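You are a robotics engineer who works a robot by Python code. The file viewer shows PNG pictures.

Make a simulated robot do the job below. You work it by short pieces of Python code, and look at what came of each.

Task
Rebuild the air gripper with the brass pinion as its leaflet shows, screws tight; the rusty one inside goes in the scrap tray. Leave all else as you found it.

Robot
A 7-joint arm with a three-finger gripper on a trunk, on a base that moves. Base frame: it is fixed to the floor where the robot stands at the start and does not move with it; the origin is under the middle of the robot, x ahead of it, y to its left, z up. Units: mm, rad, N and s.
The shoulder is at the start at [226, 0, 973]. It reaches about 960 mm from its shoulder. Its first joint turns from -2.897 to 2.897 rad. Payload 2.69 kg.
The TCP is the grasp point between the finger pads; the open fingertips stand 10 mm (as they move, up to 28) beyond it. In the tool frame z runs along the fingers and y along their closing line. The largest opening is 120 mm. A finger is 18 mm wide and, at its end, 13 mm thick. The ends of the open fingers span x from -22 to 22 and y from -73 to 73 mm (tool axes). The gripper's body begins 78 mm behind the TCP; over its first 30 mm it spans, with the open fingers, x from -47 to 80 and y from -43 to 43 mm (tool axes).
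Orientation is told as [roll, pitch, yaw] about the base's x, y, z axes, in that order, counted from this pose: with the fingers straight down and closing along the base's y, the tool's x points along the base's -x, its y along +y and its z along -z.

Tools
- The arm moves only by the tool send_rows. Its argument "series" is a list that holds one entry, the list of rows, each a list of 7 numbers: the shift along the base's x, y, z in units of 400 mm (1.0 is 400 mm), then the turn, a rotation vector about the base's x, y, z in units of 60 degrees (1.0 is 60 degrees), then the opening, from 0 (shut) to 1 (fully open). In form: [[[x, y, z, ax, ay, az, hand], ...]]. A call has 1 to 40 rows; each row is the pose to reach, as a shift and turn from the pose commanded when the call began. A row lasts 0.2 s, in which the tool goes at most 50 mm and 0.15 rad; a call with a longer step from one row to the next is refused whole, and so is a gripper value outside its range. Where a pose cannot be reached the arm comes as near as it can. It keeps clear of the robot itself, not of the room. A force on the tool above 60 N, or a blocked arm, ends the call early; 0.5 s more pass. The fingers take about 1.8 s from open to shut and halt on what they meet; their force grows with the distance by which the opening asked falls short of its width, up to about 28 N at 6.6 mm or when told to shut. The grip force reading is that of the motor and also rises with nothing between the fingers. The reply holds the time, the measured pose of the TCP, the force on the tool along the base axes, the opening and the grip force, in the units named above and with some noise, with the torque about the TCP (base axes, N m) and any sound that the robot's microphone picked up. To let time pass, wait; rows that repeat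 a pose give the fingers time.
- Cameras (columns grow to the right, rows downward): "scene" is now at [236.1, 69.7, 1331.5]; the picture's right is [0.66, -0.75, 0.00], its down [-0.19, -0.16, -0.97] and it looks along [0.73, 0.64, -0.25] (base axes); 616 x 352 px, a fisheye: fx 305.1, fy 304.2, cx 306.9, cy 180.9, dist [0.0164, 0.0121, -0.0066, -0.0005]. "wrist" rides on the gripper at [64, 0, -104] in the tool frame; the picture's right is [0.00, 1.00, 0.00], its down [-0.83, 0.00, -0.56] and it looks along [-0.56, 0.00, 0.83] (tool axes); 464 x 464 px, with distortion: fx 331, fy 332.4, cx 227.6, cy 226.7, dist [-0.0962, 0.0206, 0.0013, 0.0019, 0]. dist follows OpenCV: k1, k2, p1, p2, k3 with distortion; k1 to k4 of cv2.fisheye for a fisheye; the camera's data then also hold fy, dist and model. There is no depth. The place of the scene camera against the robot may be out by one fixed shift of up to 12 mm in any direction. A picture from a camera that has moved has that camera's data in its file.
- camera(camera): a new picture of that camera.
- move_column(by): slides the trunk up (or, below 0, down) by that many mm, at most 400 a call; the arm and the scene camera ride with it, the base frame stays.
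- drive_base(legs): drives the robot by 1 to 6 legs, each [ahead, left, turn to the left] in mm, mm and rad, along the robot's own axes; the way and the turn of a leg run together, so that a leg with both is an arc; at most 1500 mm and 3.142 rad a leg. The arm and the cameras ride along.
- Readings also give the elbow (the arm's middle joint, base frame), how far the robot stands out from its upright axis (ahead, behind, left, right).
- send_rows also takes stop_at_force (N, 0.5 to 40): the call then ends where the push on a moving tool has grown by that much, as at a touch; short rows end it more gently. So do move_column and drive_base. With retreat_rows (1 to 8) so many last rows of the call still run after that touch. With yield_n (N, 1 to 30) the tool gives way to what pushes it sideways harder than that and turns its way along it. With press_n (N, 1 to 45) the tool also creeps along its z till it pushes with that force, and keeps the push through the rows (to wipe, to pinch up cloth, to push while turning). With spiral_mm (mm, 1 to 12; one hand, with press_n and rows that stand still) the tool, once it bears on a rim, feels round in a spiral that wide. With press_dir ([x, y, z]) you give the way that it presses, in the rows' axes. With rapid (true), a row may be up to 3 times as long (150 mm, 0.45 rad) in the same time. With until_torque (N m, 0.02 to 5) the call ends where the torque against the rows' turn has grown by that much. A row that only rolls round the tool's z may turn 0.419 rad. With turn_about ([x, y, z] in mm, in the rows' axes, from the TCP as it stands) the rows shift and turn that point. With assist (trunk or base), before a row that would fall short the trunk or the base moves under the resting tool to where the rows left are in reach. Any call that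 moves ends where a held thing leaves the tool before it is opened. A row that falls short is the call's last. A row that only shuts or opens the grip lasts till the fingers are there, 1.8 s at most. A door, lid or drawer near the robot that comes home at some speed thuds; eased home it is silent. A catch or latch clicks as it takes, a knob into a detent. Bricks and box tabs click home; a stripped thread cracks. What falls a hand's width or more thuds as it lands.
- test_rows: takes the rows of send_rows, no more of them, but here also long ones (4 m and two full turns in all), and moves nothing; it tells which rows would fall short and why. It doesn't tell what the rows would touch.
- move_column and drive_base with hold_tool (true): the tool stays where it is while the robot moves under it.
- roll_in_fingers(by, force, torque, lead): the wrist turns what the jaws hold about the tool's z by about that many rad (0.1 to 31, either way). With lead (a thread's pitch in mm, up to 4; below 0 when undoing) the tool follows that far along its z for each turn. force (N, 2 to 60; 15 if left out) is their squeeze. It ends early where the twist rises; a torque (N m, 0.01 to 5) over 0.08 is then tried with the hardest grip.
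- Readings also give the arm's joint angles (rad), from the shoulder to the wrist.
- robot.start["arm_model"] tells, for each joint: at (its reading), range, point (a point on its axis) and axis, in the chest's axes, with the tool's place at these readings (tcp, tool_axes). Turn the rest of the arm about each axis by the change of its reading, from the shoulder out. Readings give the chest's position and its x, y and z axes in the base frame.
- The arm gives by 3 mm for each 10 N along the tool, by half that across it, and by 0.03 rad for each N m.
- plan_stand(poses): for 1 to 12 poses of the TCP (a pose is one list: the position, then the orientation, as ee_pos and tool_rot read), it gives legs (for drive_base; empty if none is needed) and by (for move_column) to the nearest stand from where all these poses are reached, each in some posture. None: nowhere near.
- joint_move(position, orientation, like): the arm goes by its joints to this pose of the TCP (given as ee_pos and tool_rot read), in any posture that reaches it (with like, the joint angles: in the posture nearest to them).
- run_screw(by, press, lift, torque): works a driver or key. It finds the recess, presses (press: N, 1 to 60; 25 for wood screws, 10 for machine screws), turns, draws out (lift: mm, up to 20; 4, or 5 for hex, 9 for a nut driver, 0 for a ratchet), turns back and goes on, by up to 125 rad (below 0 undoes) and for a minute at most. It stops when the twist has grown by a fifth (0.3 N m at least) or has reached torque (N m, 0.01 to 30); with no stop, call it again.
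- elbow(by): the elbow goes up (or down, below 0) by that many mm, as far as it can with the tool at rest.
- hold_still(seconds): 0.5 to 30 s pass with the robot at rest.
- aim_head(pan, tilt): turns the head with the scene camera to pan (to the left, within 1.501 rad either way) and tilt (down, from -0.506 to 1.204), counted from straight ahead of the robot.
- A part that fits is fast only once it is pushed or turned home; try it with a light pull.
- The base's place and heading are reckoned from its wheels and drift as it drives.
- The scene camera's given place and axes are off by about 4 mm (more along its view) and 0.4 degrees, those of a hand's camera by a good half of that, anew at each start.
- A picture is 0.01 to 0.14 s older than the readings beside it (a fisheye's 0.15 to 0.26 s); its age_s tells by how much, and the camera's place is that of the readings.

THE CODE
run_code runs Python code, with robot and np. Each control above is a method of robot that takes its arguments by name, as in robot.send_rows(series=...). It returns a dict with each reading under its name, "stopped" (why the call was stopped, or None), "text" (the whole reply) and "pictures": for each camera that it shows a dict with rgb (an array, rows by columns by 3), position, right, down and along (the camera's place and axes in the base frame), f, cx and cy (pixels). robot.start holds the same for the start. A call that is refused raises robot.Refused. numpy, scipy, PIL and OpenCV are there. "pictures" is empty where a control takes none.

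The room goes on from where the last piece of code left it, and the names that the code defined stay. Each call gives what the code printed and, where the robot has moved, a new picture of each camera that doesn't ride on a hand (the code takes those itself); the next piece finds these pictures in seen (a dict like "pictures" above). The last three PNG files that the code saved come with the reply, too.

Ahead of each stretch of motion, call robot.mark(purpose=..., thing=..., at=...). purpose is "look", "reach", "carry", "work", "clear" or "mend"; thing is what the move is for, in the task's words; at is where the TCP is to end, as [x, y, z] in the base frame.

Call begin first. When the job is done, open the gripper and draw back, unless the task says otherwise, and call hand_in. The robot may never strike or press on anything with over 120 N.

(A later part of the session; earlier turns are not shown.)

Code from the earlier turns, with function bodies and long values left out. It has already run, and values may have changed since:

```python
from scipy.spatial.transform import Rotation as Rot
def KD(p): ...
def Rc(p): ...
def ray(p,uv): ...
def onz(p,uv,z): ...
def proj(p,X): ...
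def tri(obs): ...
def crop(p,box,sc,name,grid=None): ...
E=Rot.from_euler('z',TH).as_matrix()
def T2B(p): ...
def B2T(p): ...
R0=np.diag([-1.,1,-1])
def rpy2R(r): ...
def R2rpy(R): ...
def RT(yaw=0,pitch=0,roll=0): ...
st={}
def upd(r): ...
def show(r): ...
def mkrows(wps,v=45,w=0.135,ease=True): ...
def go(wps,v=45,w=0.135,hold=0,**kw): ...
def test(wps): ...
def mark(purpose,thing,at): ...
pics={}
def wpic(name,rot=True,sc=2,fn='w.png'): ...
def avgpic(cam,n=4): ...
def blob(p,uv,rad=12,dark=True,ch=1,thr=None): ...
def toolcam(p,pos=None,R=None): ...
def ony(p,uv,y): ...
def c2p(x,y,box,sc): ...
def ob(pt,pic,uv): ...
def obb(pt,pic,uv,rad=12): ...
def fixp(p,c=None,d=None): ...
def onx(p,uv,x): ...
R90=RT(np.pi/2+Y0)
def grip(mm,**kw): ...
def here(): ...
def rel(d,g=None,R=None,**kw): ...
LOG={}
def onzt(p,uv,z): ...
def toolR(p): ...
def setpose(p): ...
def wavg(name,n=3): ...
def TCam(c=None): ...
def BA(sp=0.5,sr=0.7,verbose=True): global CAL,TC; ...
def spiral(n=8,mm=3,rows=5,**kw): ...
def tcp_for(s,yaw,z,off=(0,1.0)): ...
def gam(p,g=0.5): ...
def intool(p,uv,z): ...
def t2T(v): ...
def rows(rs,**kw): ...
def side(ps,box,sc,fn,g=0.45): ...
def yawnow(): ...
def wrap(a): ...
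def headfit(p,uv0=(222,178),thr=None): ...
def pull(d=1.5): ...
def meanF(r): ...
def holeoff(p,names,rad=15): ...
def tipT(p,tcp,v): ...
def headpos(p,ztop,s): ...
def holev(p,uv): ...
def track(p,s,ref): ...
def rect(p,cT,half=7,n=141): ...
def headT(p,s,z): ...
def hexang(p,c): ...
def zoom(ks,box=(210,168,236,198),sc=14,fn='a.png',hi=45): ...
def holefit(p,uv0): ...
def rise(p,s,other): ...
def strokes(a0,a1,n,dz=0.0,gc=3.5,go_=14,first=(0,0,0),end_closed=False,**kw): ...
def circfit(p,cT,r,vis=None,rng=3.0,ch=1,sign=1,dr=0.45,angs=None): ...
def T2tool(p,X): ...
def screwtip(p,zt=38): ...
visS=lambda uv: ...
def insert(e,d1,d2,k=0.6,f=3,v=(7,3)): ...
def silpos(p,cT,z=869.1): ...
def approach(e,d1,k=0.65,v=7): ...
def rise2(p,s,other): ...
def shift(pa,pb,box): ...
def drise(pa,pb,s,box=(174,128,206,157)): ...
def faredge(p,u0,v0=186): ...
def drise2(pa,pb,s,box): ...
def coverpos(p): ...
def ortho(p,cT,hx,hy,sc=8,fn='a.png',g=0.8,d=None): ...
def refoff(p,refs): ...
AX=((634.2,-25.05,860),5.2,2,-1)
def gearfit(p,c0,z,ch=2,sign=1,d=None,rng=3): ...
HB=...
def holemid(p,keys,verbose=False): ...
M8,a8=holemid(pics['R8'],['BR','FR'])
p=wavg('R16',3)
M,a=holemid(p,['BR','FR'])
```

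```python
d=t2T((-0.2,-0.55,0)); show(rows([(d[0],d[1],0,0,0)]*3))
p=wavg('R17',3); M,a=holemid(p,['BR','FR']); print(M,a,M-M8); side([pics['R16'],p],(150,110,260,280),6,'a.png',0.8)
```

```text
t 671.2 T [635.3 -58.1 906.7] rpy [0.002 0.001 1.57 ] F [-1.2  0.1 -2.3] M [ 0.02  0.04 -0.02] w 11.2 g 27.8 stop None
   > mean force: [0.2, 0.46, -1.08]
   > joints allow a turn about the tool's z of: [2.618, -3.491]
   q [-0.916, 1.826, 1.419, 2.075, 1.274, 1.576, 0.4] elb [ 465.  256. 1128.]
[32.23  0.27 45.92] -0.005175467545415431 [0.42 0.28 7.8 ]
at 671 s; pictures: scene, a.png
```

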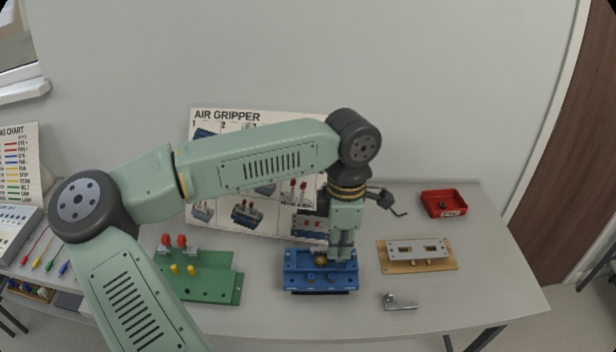

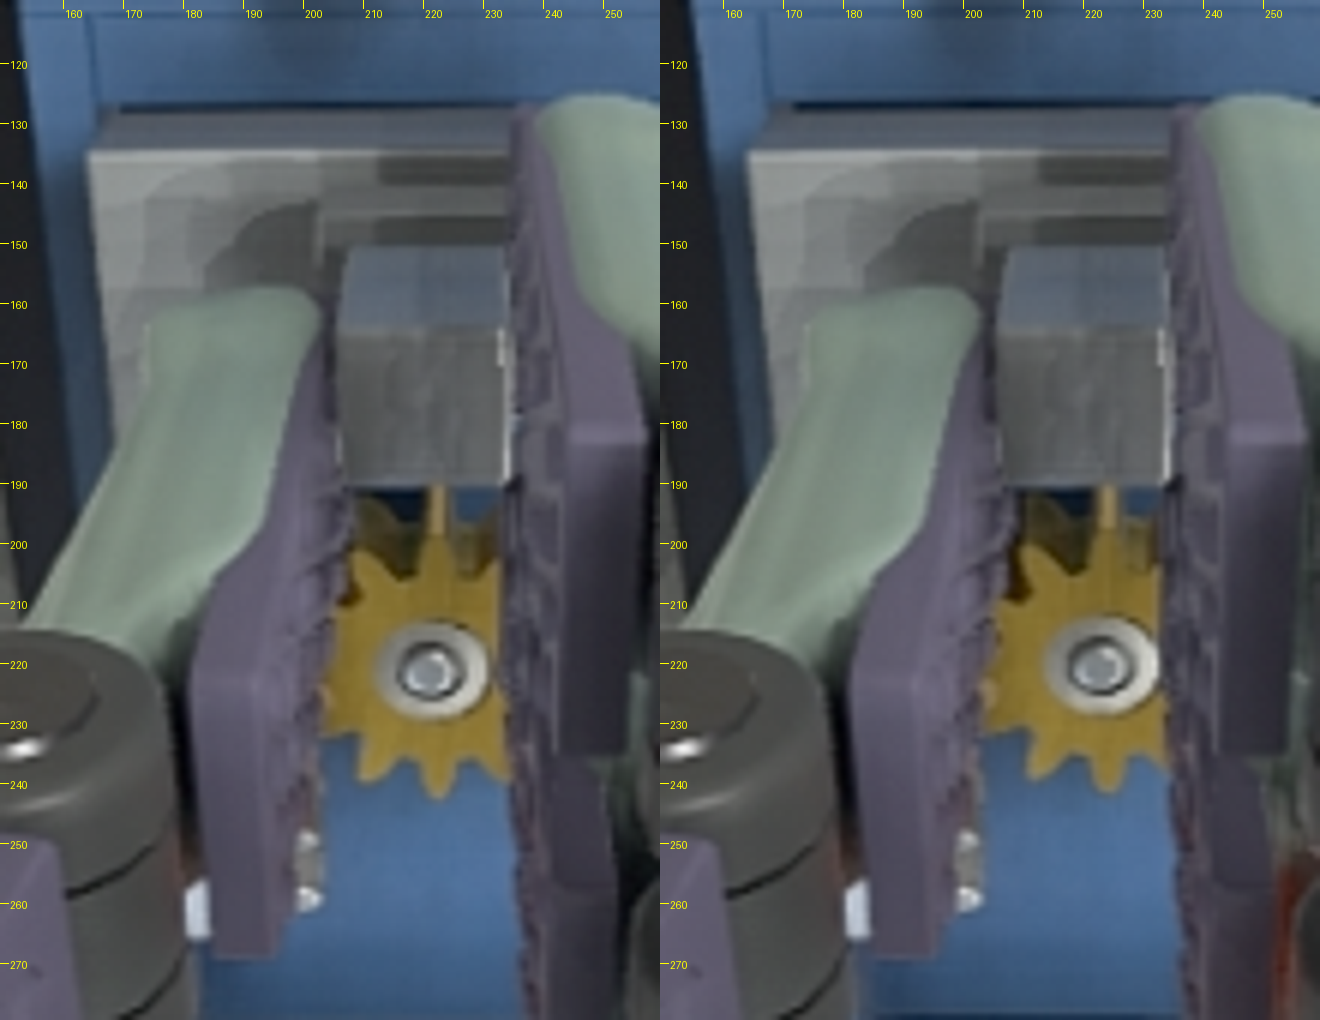

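```python
PIV=np.array([5.5,0,28.0])
def ptT(p,v,off): return B2T(p['pt']+0.5*p['d']+p['Rt']@np.array(v,float))+off
def holeoffT(p,keys): return np.mean([np.array(HB[k][0])-circfit(p,HB[k][0],HB[k][1],ch=2)[0] for k in keys],0)
ref=ptT(pics['R8'],PIV,holeoffT(pics['R8'],['BR','FR'])); print('pivot when seated',ref)
Rl=RT(1.572,0.0,0)@np.eye(3); Rl=E@Rot.from_euler('x',-0.057).as_matrix()@E.T@st['R']
piv=here()+t2T(PIV); tg=piv+[0,0,4.5]-E.T@Rl@PIV
go([(here()+[0,0,4.0],None,None),(tg,Rl,None)],v=2.5,w=0.03)
p=wavg('R18',3); e=ref-ptT(p,PIV,holeoffT(p,['BR','FR'])); print(e); side([pics['R17'],p],(150,110,260,280),6,'a.png',0.8)
```

```text
pivot when seated [634.07 -64.76 870.87]
t 672.5 T [633.8 -56.8 910.5] rpy [-0.001  0.053  1.57 ] F [-0.7  0.2 -2.2] M [-0.03  0.02  0.02] w 11.2 g 27.8 stop None
   > joints allow a turn about the tool's z of: [2.618, -3.491]
   q [-0.949, 1.801, 1.396, 2.077, 1.262, 1.559, 0.424] elb [ 457.  272. 1120.]
[ -1.06  -0.99 -12.82]
at 673 s; pictures: scene, a.png
```

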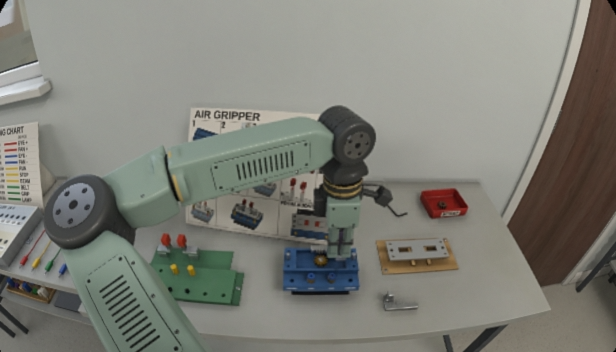

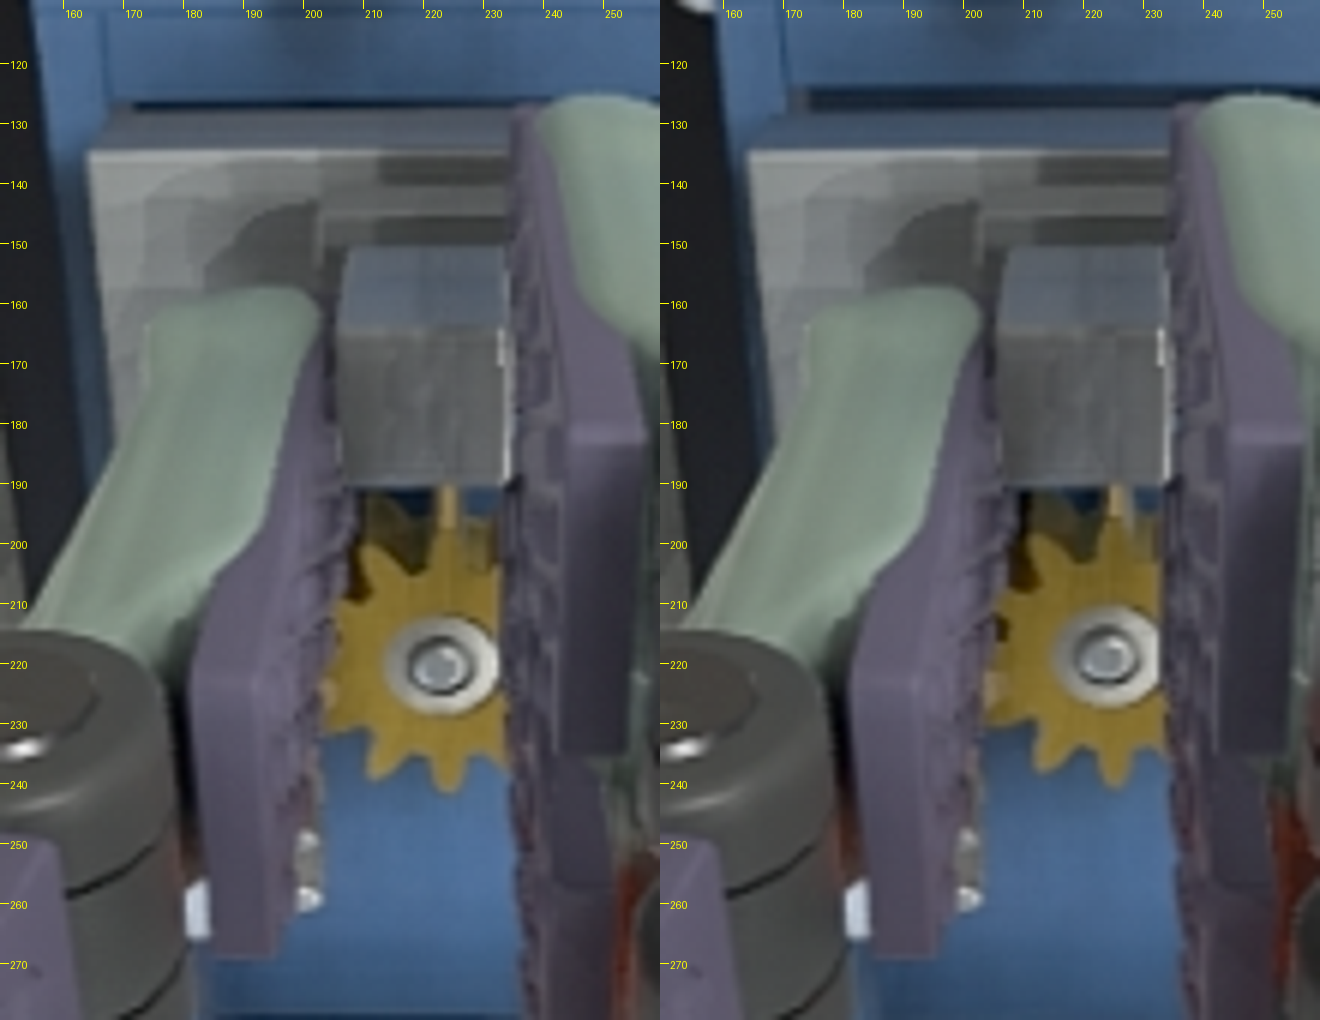

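```python
import inspect
p=wavg('Q0',3)
print(here() if callable(here) else None)
from PIL import Image
Image.fromarray(pics['Q0']['rgb']).resize((928,928),Image.LANCZOS).save('q0.png')
```

```text
[633.8  -56.82 910.5 ]
at 673 s; pictures: q0.png
```

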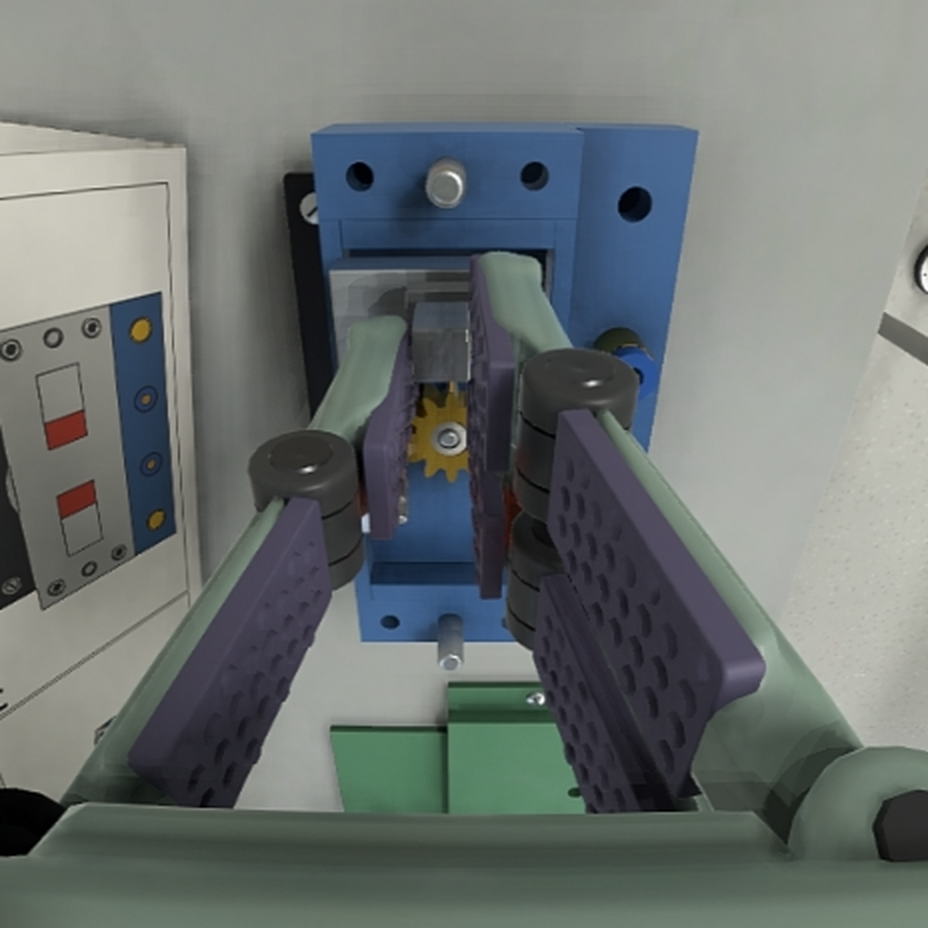

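```python
p=pics['Q0']
print(ref,PIV, ref-ptT(p,PIV,holeoffT(p,['BR','FR'])))
print(list(pics.keys()))
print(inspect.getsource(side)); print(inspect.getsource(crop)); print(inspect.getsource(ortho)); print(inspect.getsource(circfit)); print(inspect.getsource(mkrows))
print(LOG)
```

```text
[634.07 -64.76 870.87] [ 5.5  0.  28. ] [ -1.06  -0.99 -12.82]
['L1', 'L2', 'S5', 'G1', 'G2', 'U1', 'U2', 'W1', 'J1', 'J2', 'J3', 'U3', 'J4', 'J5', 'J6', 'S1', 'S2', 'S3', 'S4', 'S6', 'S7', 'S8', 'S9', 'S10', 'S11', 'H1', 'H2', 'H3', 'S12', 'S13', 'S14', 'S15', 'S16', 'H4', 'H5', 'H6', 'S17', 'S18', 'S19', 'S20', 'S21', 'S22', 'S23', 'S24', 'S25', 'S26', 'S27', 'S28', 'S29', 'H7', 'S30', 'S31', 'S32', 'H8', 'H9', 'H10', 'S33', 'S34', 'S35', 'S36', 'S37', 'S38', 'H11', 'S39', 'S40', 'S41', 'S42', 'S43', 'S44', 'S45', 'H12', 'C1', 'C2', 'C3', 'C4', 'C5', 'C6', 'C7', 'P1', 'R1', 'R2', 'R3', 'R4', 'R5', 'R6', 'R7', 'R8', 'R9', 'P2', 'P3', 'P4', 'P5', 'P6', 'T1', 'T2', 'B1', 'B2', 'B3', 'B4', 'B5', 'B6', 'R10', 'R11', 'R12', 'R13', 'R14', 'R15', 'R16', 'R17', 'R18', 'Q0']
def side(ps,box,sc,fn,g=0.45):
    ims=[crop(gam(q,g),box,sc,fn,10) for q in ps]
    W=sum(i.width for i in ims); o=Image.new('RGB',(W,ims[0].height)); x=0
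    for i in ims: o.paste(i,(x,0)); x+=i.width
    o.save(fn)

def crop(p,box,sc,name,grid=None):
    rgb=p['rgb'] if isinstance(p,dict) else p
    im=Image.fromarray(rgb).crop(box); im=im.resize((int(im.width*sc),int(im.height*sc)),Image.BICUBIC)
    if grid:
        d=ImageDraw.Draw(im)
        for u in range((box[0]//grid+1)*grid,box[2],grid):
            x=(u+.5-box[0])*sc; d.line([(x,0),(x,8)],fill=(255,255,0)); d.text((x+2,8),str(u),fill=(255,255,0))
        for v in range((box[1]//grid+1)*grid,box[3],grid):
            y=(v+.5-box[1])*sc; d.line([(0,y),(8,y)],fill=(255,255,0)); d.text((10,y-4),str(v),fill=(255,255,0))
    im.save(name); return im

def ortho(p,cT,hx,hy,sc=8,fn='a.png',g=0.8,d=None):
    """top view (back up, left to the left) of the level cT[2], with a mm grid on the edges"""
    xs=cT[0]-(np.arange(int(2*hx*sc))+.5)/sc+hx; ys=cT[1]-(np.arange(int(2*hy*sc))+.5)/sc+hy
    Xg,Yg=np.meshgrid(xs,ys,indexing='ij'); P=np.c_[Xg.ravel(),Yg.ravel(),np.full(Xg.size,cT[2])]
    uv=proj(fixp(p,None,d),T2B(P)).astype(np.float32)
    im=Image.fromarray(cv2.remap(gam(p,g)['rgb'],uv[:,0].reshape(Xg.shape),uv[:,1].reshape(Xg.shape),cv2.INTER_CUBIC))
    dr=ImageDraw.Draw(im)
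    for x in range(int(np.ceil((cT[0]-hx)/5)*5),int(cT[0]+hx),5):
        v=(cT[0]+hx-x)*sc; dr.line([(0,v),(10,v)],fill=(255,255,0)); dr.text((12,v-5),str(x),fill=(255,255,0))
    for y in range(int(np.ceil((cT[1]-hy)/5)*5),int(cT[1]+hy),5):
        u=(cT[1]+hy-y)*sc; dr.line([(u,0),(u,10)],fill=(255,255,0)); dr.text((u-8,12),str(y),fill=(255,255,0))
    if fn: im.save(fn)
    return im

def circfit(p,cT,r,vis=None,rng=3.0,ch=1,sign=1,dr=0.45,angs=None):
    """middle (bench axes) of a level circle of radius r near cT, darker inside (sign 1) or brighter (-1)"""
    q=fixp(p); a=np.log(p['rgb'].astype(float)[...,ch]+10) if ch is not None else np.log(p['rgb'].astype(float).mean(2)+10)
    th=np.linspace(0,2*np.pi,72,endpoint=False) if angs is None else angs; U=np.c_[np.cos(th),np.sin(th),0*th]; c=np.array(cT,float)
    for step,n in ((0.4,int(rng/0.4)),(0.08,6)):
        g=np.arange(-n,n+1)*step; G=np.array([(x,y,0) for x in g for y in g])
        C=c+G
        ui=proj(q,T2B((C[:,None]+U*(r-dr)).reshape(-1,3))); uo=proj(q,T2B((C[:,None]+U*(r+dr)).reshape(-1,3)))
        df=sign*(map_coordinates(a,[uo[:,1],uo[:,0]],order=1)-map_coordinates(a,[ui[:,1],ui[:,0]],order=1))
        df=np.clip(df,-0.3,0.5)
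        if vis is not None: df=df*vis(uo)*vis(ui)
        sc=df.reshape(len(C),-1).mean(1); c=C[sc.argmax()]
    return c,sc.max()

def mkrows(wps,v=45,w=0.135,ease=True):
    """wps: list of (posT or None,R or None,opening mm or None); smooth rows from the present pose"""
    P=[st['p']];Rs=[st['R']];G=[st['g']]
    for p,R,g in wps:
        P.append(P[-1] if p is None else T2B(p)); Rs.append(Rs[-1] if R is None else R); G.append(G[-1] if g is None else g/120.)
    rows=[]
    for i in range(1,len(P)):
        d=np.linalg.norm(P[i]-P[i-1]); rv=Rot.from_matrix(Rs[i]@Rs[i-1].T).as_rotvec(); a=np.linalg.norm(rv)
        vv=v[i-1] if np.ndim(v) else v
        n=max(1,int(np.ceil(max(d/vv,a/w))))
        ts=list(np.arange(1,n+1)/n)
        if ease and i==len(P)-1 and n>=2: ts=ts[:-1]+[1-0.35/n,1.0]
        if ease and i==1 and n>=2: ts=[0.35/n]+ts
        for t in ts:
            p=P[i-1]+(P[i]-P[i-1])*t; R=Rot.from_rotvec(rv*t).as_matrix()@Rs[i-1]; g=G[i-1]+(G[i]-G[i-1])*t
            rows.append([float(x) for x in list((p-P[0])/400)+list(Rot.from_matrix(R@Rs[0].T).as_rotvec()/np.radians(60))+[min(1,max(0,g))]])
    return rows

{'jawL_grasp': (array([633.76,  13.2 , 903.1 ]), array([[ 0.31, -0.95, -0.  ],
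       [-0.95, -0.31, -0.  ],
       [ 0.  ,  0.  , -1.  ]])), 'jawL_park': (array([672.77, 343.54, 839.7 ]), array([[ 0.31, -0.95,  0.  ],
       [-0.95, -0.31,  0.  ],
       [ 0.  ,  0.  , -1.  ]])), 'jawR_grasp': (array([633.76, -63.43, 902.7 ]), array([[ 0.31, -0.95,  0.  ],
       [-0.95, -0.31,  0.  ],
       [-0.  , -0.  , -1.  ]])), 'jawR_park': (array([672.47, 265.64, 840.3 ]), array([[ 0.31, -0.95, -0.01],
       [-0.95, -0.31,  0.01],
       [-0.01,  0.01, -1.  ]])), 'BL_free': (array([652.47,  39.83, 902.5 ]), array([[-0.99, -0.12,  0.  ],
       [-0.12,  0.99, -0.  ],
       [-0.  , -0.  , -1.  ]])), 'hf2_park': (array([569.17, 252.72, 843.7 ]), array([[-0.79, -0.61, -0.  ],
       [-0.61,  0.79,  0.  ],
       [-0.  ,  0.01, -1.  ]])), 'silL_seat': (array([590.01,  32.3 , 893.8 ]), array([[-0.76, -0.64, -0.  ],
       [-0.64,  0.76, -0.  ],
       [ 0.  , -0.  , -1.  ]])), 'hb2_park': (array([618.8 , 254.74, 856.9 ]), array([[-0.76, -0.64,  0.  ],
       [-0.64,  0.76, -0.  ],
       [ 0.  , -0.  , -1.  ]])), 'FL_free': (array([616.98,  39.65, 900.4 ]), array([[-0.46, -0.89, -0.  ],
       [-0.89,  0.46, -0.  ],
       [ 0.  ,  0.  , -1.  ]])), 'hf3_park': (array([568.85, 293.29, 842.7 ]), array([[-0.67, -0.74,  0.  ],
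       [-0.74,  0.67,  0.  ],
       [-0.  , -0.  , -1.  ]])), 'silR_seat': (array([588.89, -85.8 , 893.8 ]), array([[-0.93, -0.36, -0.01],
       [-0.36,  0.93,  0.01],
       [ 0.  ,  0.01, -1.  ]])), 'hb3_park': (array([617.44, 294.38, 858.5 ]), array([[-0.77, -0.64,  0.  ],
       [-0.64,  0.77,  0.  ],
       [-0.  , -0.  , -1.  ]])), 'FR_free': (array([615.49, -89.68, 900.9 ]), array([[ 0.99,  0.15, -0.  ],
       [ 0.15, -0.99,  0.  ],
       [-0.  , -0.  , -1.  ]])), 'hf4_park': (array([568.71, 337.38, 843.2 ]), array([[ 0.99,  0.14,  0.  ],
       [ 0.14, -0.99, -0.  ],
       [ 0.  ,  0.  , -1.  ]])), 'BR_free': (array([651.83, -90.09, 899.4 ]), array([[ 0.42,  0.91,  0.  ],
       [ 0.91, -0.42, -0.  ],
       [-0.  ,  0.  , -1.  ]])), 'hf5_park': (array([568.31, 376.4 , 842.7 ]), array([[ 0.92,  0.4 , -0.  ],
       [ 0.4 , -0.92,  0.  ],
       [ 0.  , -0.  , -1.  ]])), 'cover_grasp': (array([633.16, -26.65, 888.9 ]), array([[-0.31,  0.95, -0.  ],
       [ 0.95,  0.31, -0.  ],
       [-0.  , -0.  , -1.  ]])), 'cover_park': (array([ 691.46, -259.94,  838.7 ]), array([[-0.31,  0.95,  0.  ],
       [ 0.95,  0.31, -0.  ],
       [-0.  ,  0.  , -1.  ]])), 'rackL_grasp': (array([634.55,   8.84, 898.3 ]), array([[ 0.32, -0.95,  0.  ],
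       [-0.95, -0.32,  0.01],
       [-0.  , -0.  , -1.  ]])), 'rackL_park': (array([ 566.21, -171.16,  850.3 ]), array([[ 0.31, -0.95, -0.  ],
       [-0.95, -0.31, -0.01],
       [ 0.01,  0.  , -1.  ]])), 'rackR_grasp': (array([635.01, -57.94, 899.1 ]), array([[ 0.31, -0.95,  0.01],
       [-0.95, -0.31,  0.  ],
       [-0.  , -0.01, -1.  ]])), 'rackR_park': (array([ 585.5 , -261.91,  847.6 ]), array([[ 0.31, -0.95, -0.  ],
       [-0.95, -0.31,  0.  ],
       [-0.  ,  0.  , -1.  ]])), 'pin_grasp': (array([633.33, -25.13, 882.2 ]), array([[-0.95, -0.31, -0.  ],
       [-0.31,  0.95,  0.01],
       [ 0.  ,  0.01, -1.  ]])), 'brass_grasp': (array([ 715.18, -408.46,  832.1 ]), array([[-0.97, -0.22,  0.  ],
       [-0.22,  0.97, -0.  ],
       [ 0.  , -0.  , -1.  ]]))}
at 673 s; pictures: none, as the robot has not moved
```

```python
for k in ['R1','R2','R3','R4','R5','R6','R7','R8','R9','R10','R11','R12','R13','R14','R15','R16','R17','R18','Q0']:
    q=pics[k]; e=Rot.from_matrix(E.T@q['Rt']@R0).as_euler('xyz'); print(k,q['ee'],e.round(3))
side([pics['R7'],pics['R8'],pics['Q0']],(150,60,300,280),3.2,'a.png',0.6)
```

```text
R1 [634.3    9.03 918.8 ] [-0.   -0.    1.58]
R2 [634.55   8.84 898.3 ] [-0.   -0.    1.58]
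R3 [634.55   8.84 898.3 ] [-0.   -0.    1.58]
R4 [633.79   8.77 912.3 ] [-0.   -0.    1.58]
R5 [ 566.21 -171.16  850.3 ] [0.   0.01 1.57]
R6 [631.81 -57.43 919.7 ] [-0.01 -0.    1.57]
R7 [634.95 -58.13 899.2 ] [-0.01 -0.    1.57]
R8 [635.01 -57.94 899.1 ] [-0.01 -0.    1.57]
R9 [633.98 -58.87 909.8 ] [-0.01 -0.    1.57]
R10 [ 584.29 -264.04  873.3 ] [ 0.   -0.    1.57]
R11 [ 584.15 -262.52  846.8 ] [ 0.   -0.    1.58]
R12 [635.23 -57.91 917.  ] [-0.    0.    1.57]
R13 [636.63 -58.15 913.  ] [-0.    0.    1.57]
R14 [635.01 -57.63 911.7 ] [-0.    0.    1.57]
R15 [632.52 -59.14 906.2 ] [-0.    0.    1.57]
R16 [632.84 -59.13 907.2 ] [-0.    0.    1.57]
R17 [635.27 -58.13 906.7 ] [0.   0.   1.57]
R18 [633.8  -56.82 910.5 ] [-0.    0.05  1.57]
Q0 [633.8  -56.82 910.5 ] [-0.    0.05  1.57]
at 673 s; pictures: a.png
```

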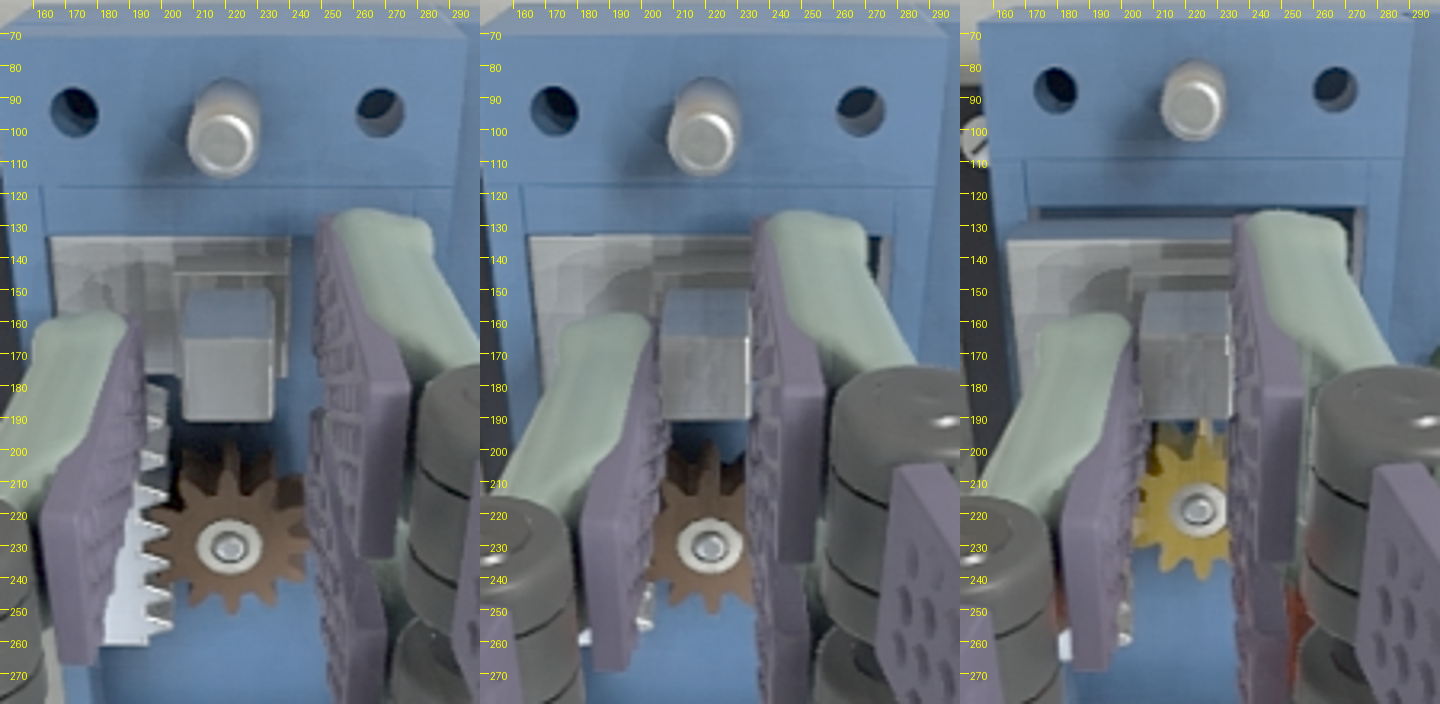

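```python
mark('carry','right rack',(633,-57.6,897.7))
r=go([(here()+np.array([-0.6,-0.5,-1.0]),None,None)],v=3,stop_at_force=3)
p=wavg('R19',3)
print(ref-ptT(p,PIV,holeoffT(p,['BR','FR'])))
side([pics['R8'],pics['Q0'],p],(150,60,300,280),3.2,'a.png',0.6)
```

```text
t 673.0 T [633.5 -56.8 911. ] rpy [0.    0.057 1.57 ] F [-0.6  0.6 -1. ] M [ 0.03 -0.02 -0.02] w 11.2 g 27.7 stop None
   > joints allow a turn about the tool's z of: [2.618, -3.491]
   q [-0.951, 1.801, 1.396, 2.08, 1.262, 1.557, 0.424] elb [ 457.  269. 1122.]
[ -0.    -0.85 -12.34]
at 673 s; pictures: scene, a.png
```

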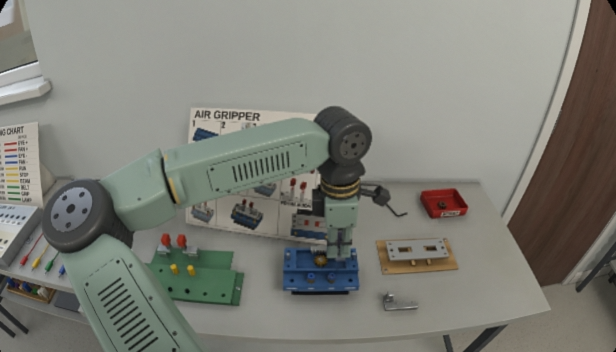

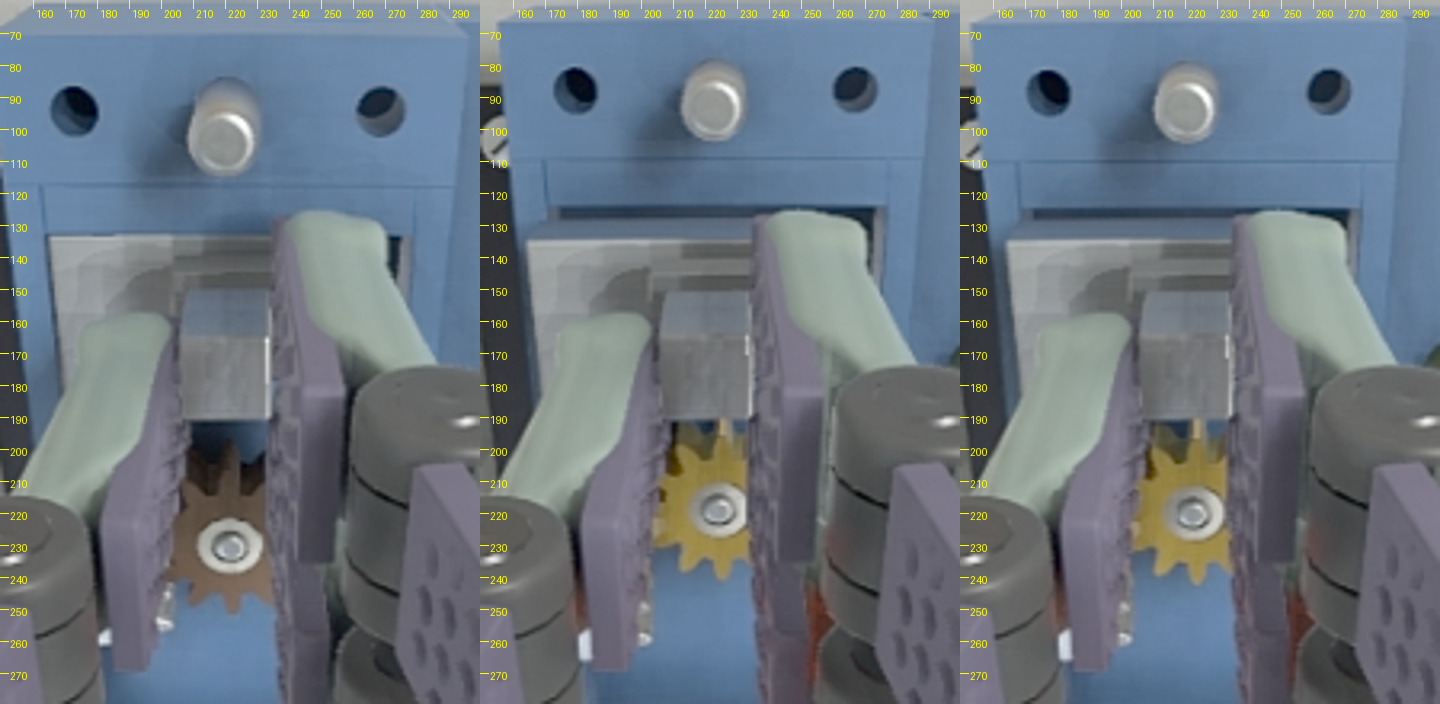

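```python
p=pics['R19']
print(AX)
i1=ortho(pics['R8'],(634.2,-25.05,859.5),22,22,14,None,0.6)
i2=ortho(p,(634.2,-25.05,859.5),22,22,14,None,0.6)
o=Image.new('RGB',(i1.width*2,i1.height)); o.paste(i1,(0,0)); o.paste(i2,(i1.width,0)); o.save('a.png')
```

```text
((634.2, -25.05, 860), 5.2, 2, -1)
at 673 s; pictures: a.png
```

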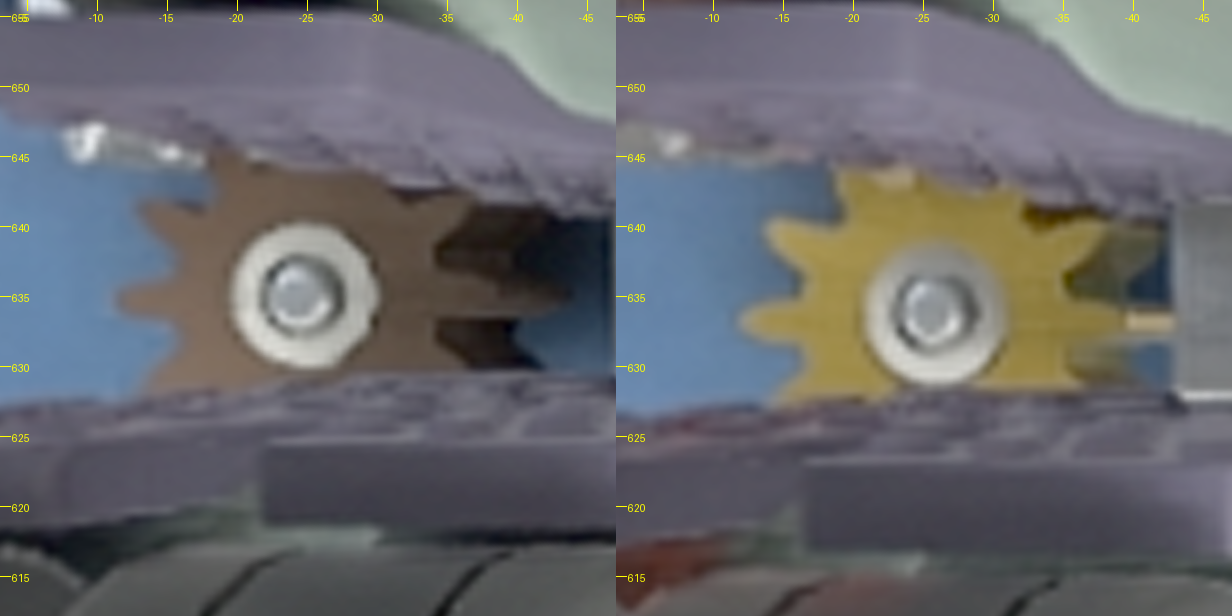

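```python
r=go([(here()+np.array([0.0,-0.55,-1.0]),None,None)],v=3,stop_at_force=2.5)
p=wavg('R20',3)
print(ref-ptT(p,PIV,holeoffT(p,['BR','FR'])))
side([pics['R8'],pics['R19'],p],(150,60,300,280),3.2,'a.png',0.6)
```

```text
t 673.6 T [634.  -57.9 908.5] rpy [-0.001  0.055  1.569] F [-0.1 -0.2 -1.1] M [ 0.03 -0.01  0.02] w 11.2 g 27.6 stop None
   > joints allow a turn about the tool's z of: [2.618, -3.491]
   q [-0.949, 1.799, 1.4, 2.08, 1.265, 1.555, 0.421] elb [ 454.  272. 1124.]
[ -0.27  -0.1  -10.32]
at 674 s; pictures: scene, a.png
```

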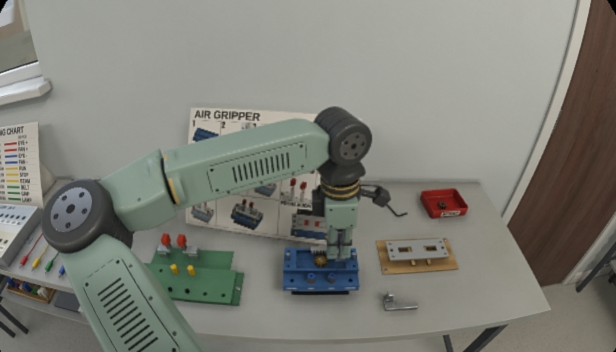

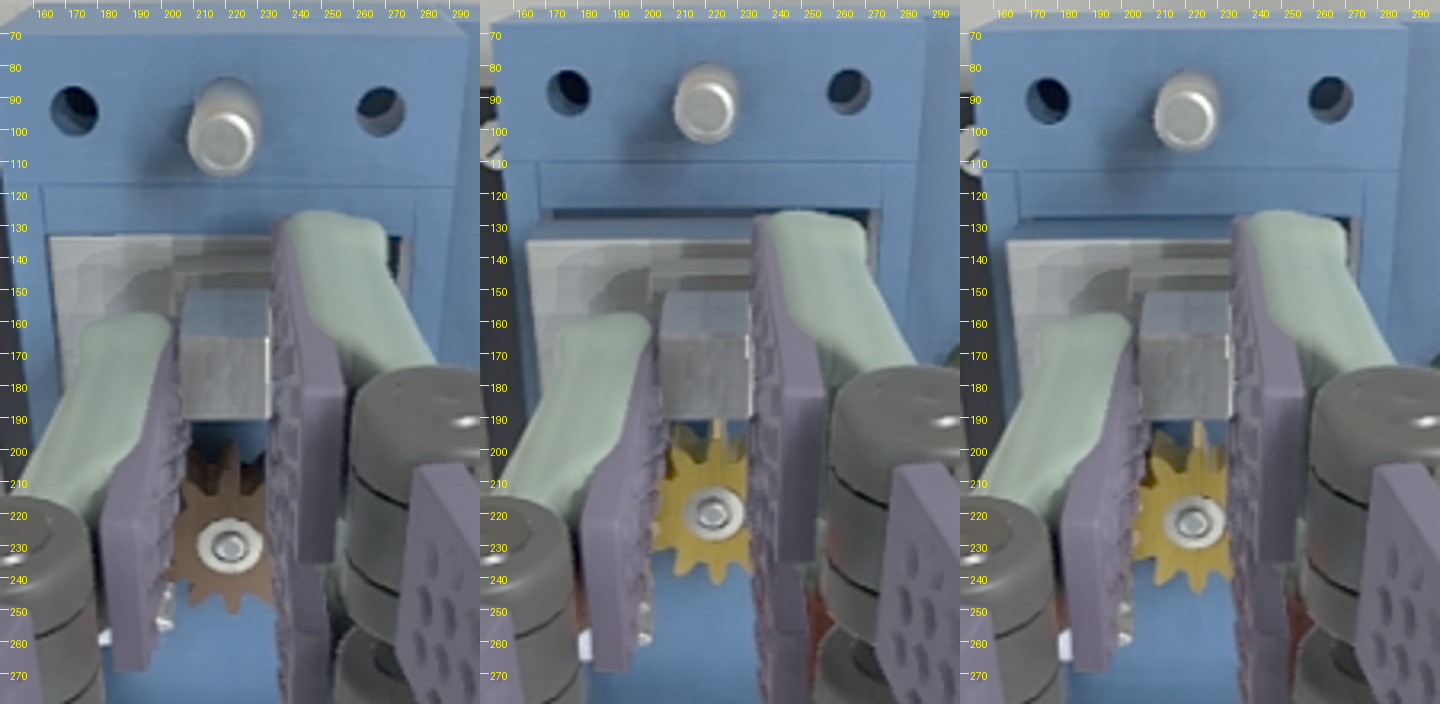

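```python
r=go([(here()+np.array([0.0,0.0,-4.0]),None,None)],v=2,stop_at_force=2.5)
p=wavg('R21',3)
print(ref-ptT(p,PIV,holeoffT(p,['BR','FR'])))
side([pics['R8'],pics['R20'],p],(150,60,300,280),3.2,'a.png',0.6)
```

```text
t 675.1 T [634.2 -56.4 906. ] rpy [-0.001  0.056  1.571] F [-0.1 -0.3 -1.3] M [0.01 0.05 0.  ] w 11.2 g 27.7 stop None
   > joints allow a turn about the tool's z of: [2.618, -3.491]
   q [-0.949, 1.796, 1.407, 2.084, 1.272, 1.55, 0.421] elb [ 456.  270. 1119.]
[-0.46 -0.17 -6.92]
at 675 s; pictures: scene, a.png
```

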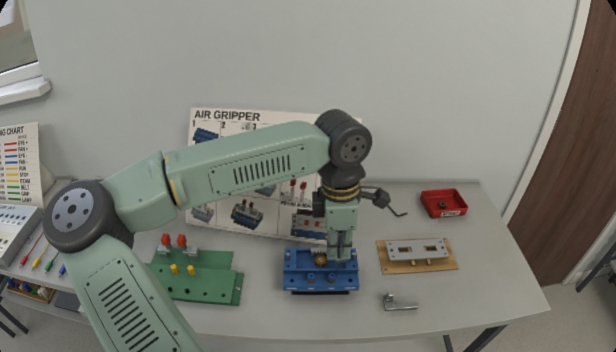

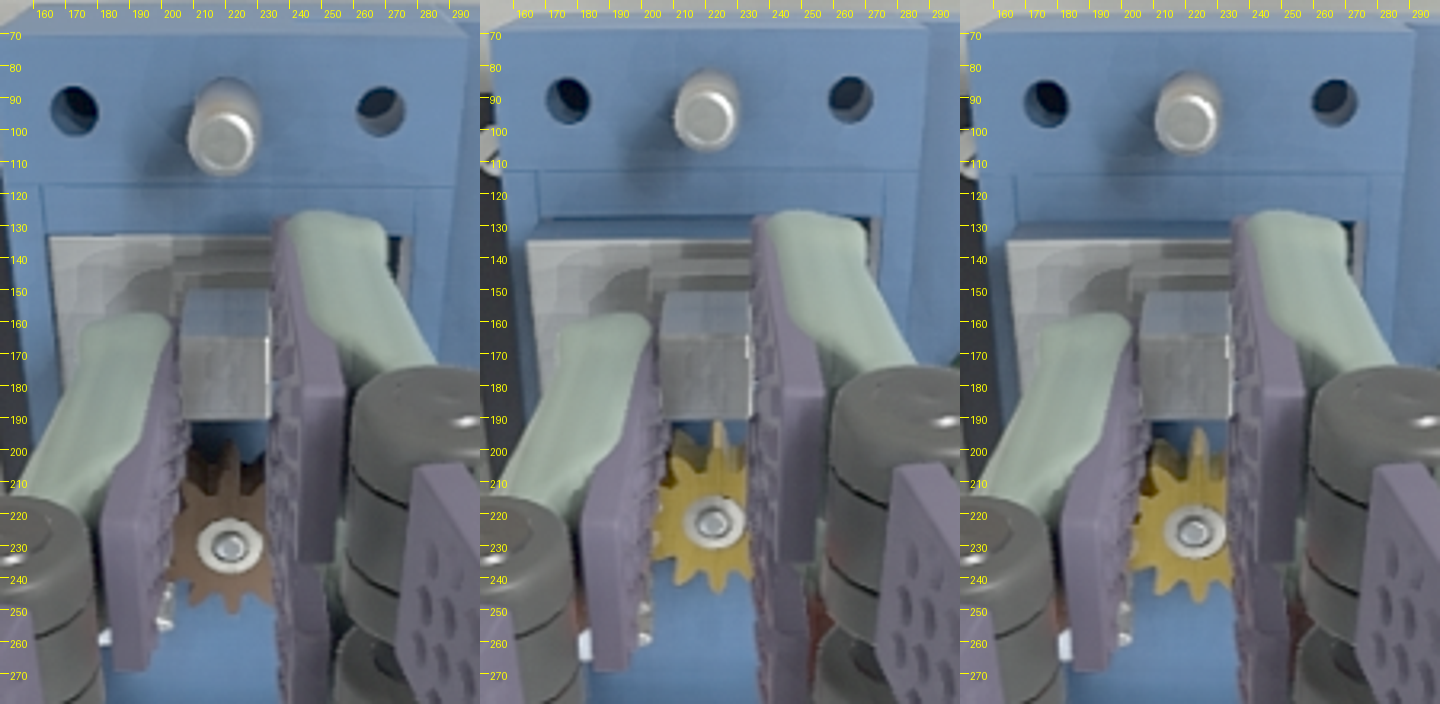

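```python
r=go([(here()+np.array([0.0,0.0,-7.8]),None,None)],v=2.5,stop_at_force=3)
p=wavg('R22',3)
print(ref-ptT(p,PIV,holeoffT(p,['BR','FR'])))
side([pics['R8'],pics['R21'],p],(150,60,300,280),3.2,'a.png',0.6)
```

```text
t 676.6 T [634.  -57.6 898.1] rpy [-0.001  0.056  1.571] F [-0.6  0.2 -0.7] M [ 0.02  0.   -0.02] w 11.2 g 28.0 stop None
   > joints allow a turn about the tool's z of: [2.618, -3.491]
   q [-0.949, 1.787, 1.421, 2.089, 1.286, 1.539, 0.419] elb [ 457.  270. 1117.]
[-0.43 -0.05  0.22]
at 677 s; pictures: scene, a.png
```

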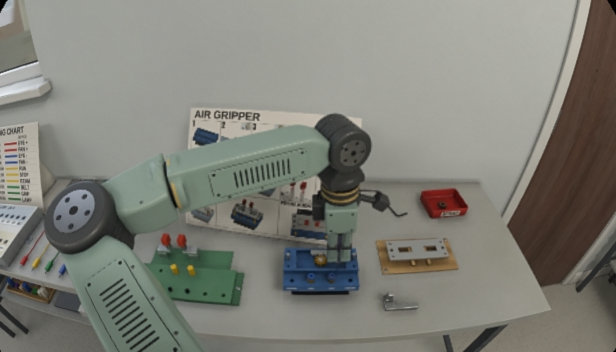

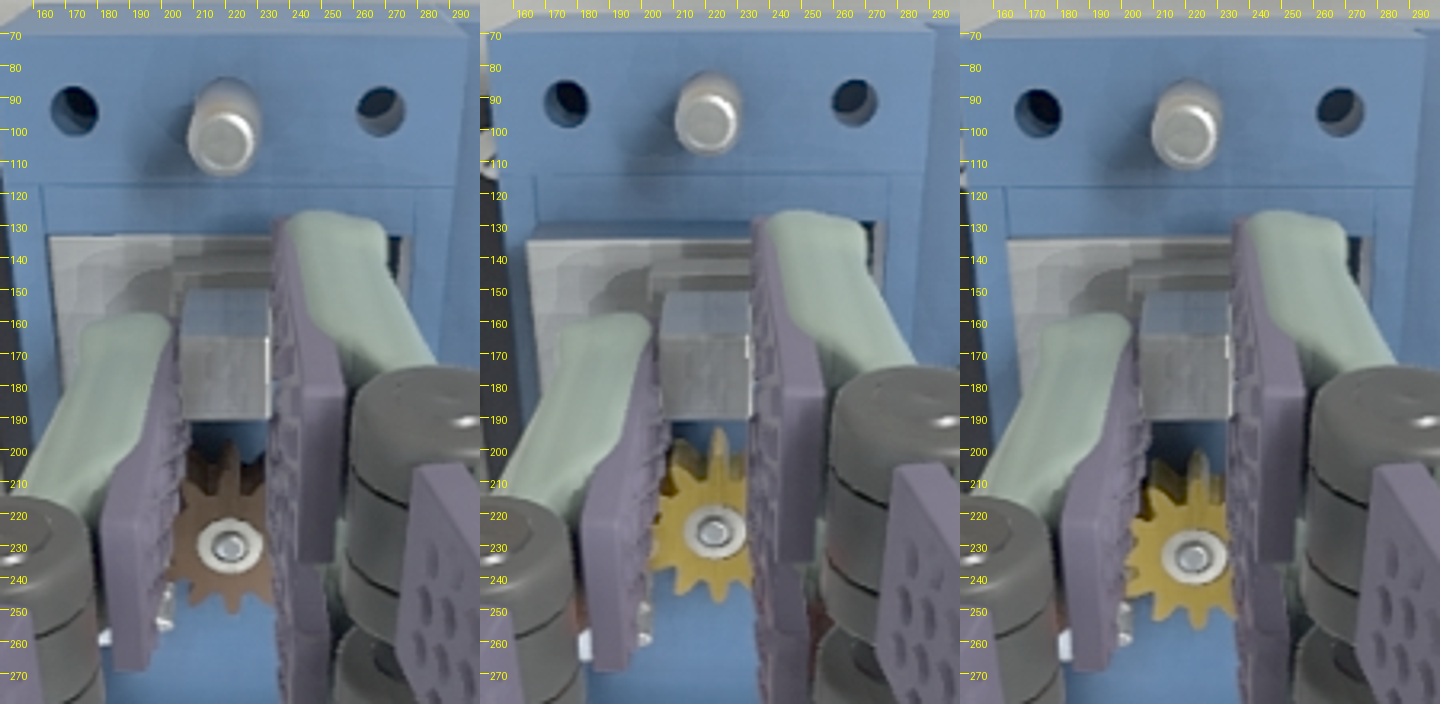

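```python
mark('clear','right rack',(634,-57.5,925))
r=rows([(0,0,0,0,22)])
p=wavg('R23',3)
r=go([(here()+np.array([0,1.0,27]),R90,None)],v=20)
p2=wavg('R24',3)
side([pics['R7'],p,p2],(150,60,300,280),3.2,'a.png',0.6)
```

```text
t 678.3 T [633.6 -55.8 924.6] rpy [-0.001  0.001  1.571] F [-0.3 -0.6 -0.5] M [ 0.03  0.01 -0.01] w 21.6 g 0.1 stop None
   > joints allow a turn about the tool's z of: [2.618, -3.491]
   q [-0.925, 1.845, 1.384, 2.063, 1.241, 1.599, 0.41] elb [ 462.  261. 1137.]
at 678 s; pictures: scene, a.png
```

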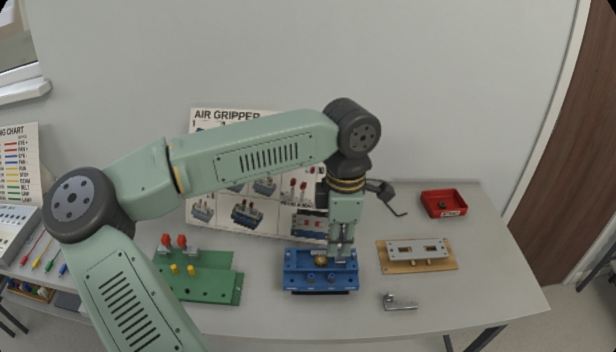

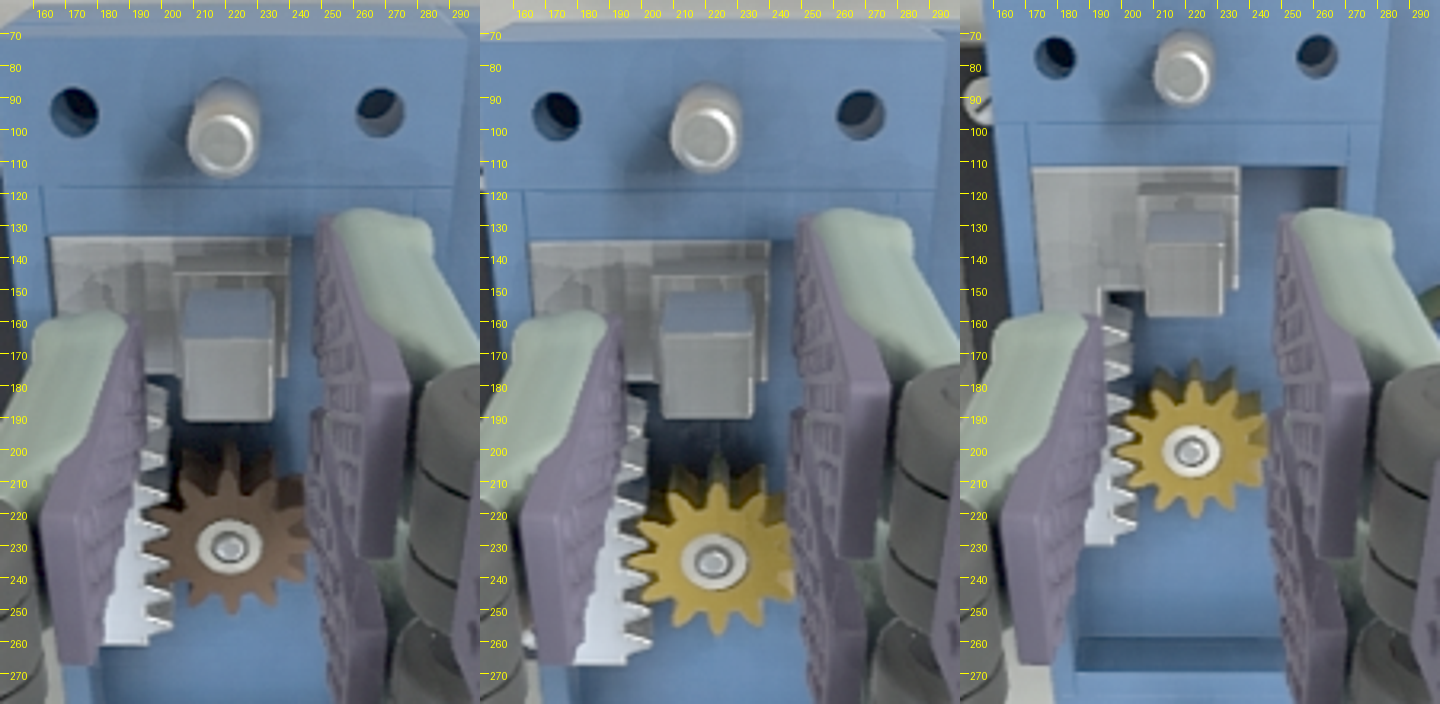

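```python
mark('reach','left rack',(566.2,-171.2,850.3))
r=go([((600,-130,922),R90,22),((566.2,-171.2,895),R90,22),((566.2,-171.2,872),R90,22)],v=[40,35,20])
p=wavg('R25',3)
i1=ortho(pics['R5'],(566,-165,833),25,35,9,None,0.6)
i2=ortho(p,(566,-165,833),25,35,9,None,0.6)
o=Image.new('RGB',(i1.width*2,i1.height)); o.paste(i1,(0,0)); o.paste(i2,(i1.width,0)); o.save('a.png')
side([pics['R5'],p],(130,60,330,300),3.2,'b.png',0.6)
```

```text
t 680.5 T [ 567.4 -172.5  871.5] rpy [-0.001  0.001  1.571] F [-1.3 -0.6  0.4] M [-0.    0.03 -0.01] w 21.6 g 0.0 stop None
   > joints allow a turn about the tool's z of: [2.967, -3.142]
   q [-0.646, 1.859, 1.506, 2.199, 1.3, 1.452, 0.033] elb [ 520.  183. 1138.]
at 681 s; pictures: scene, a.png, b.png
```

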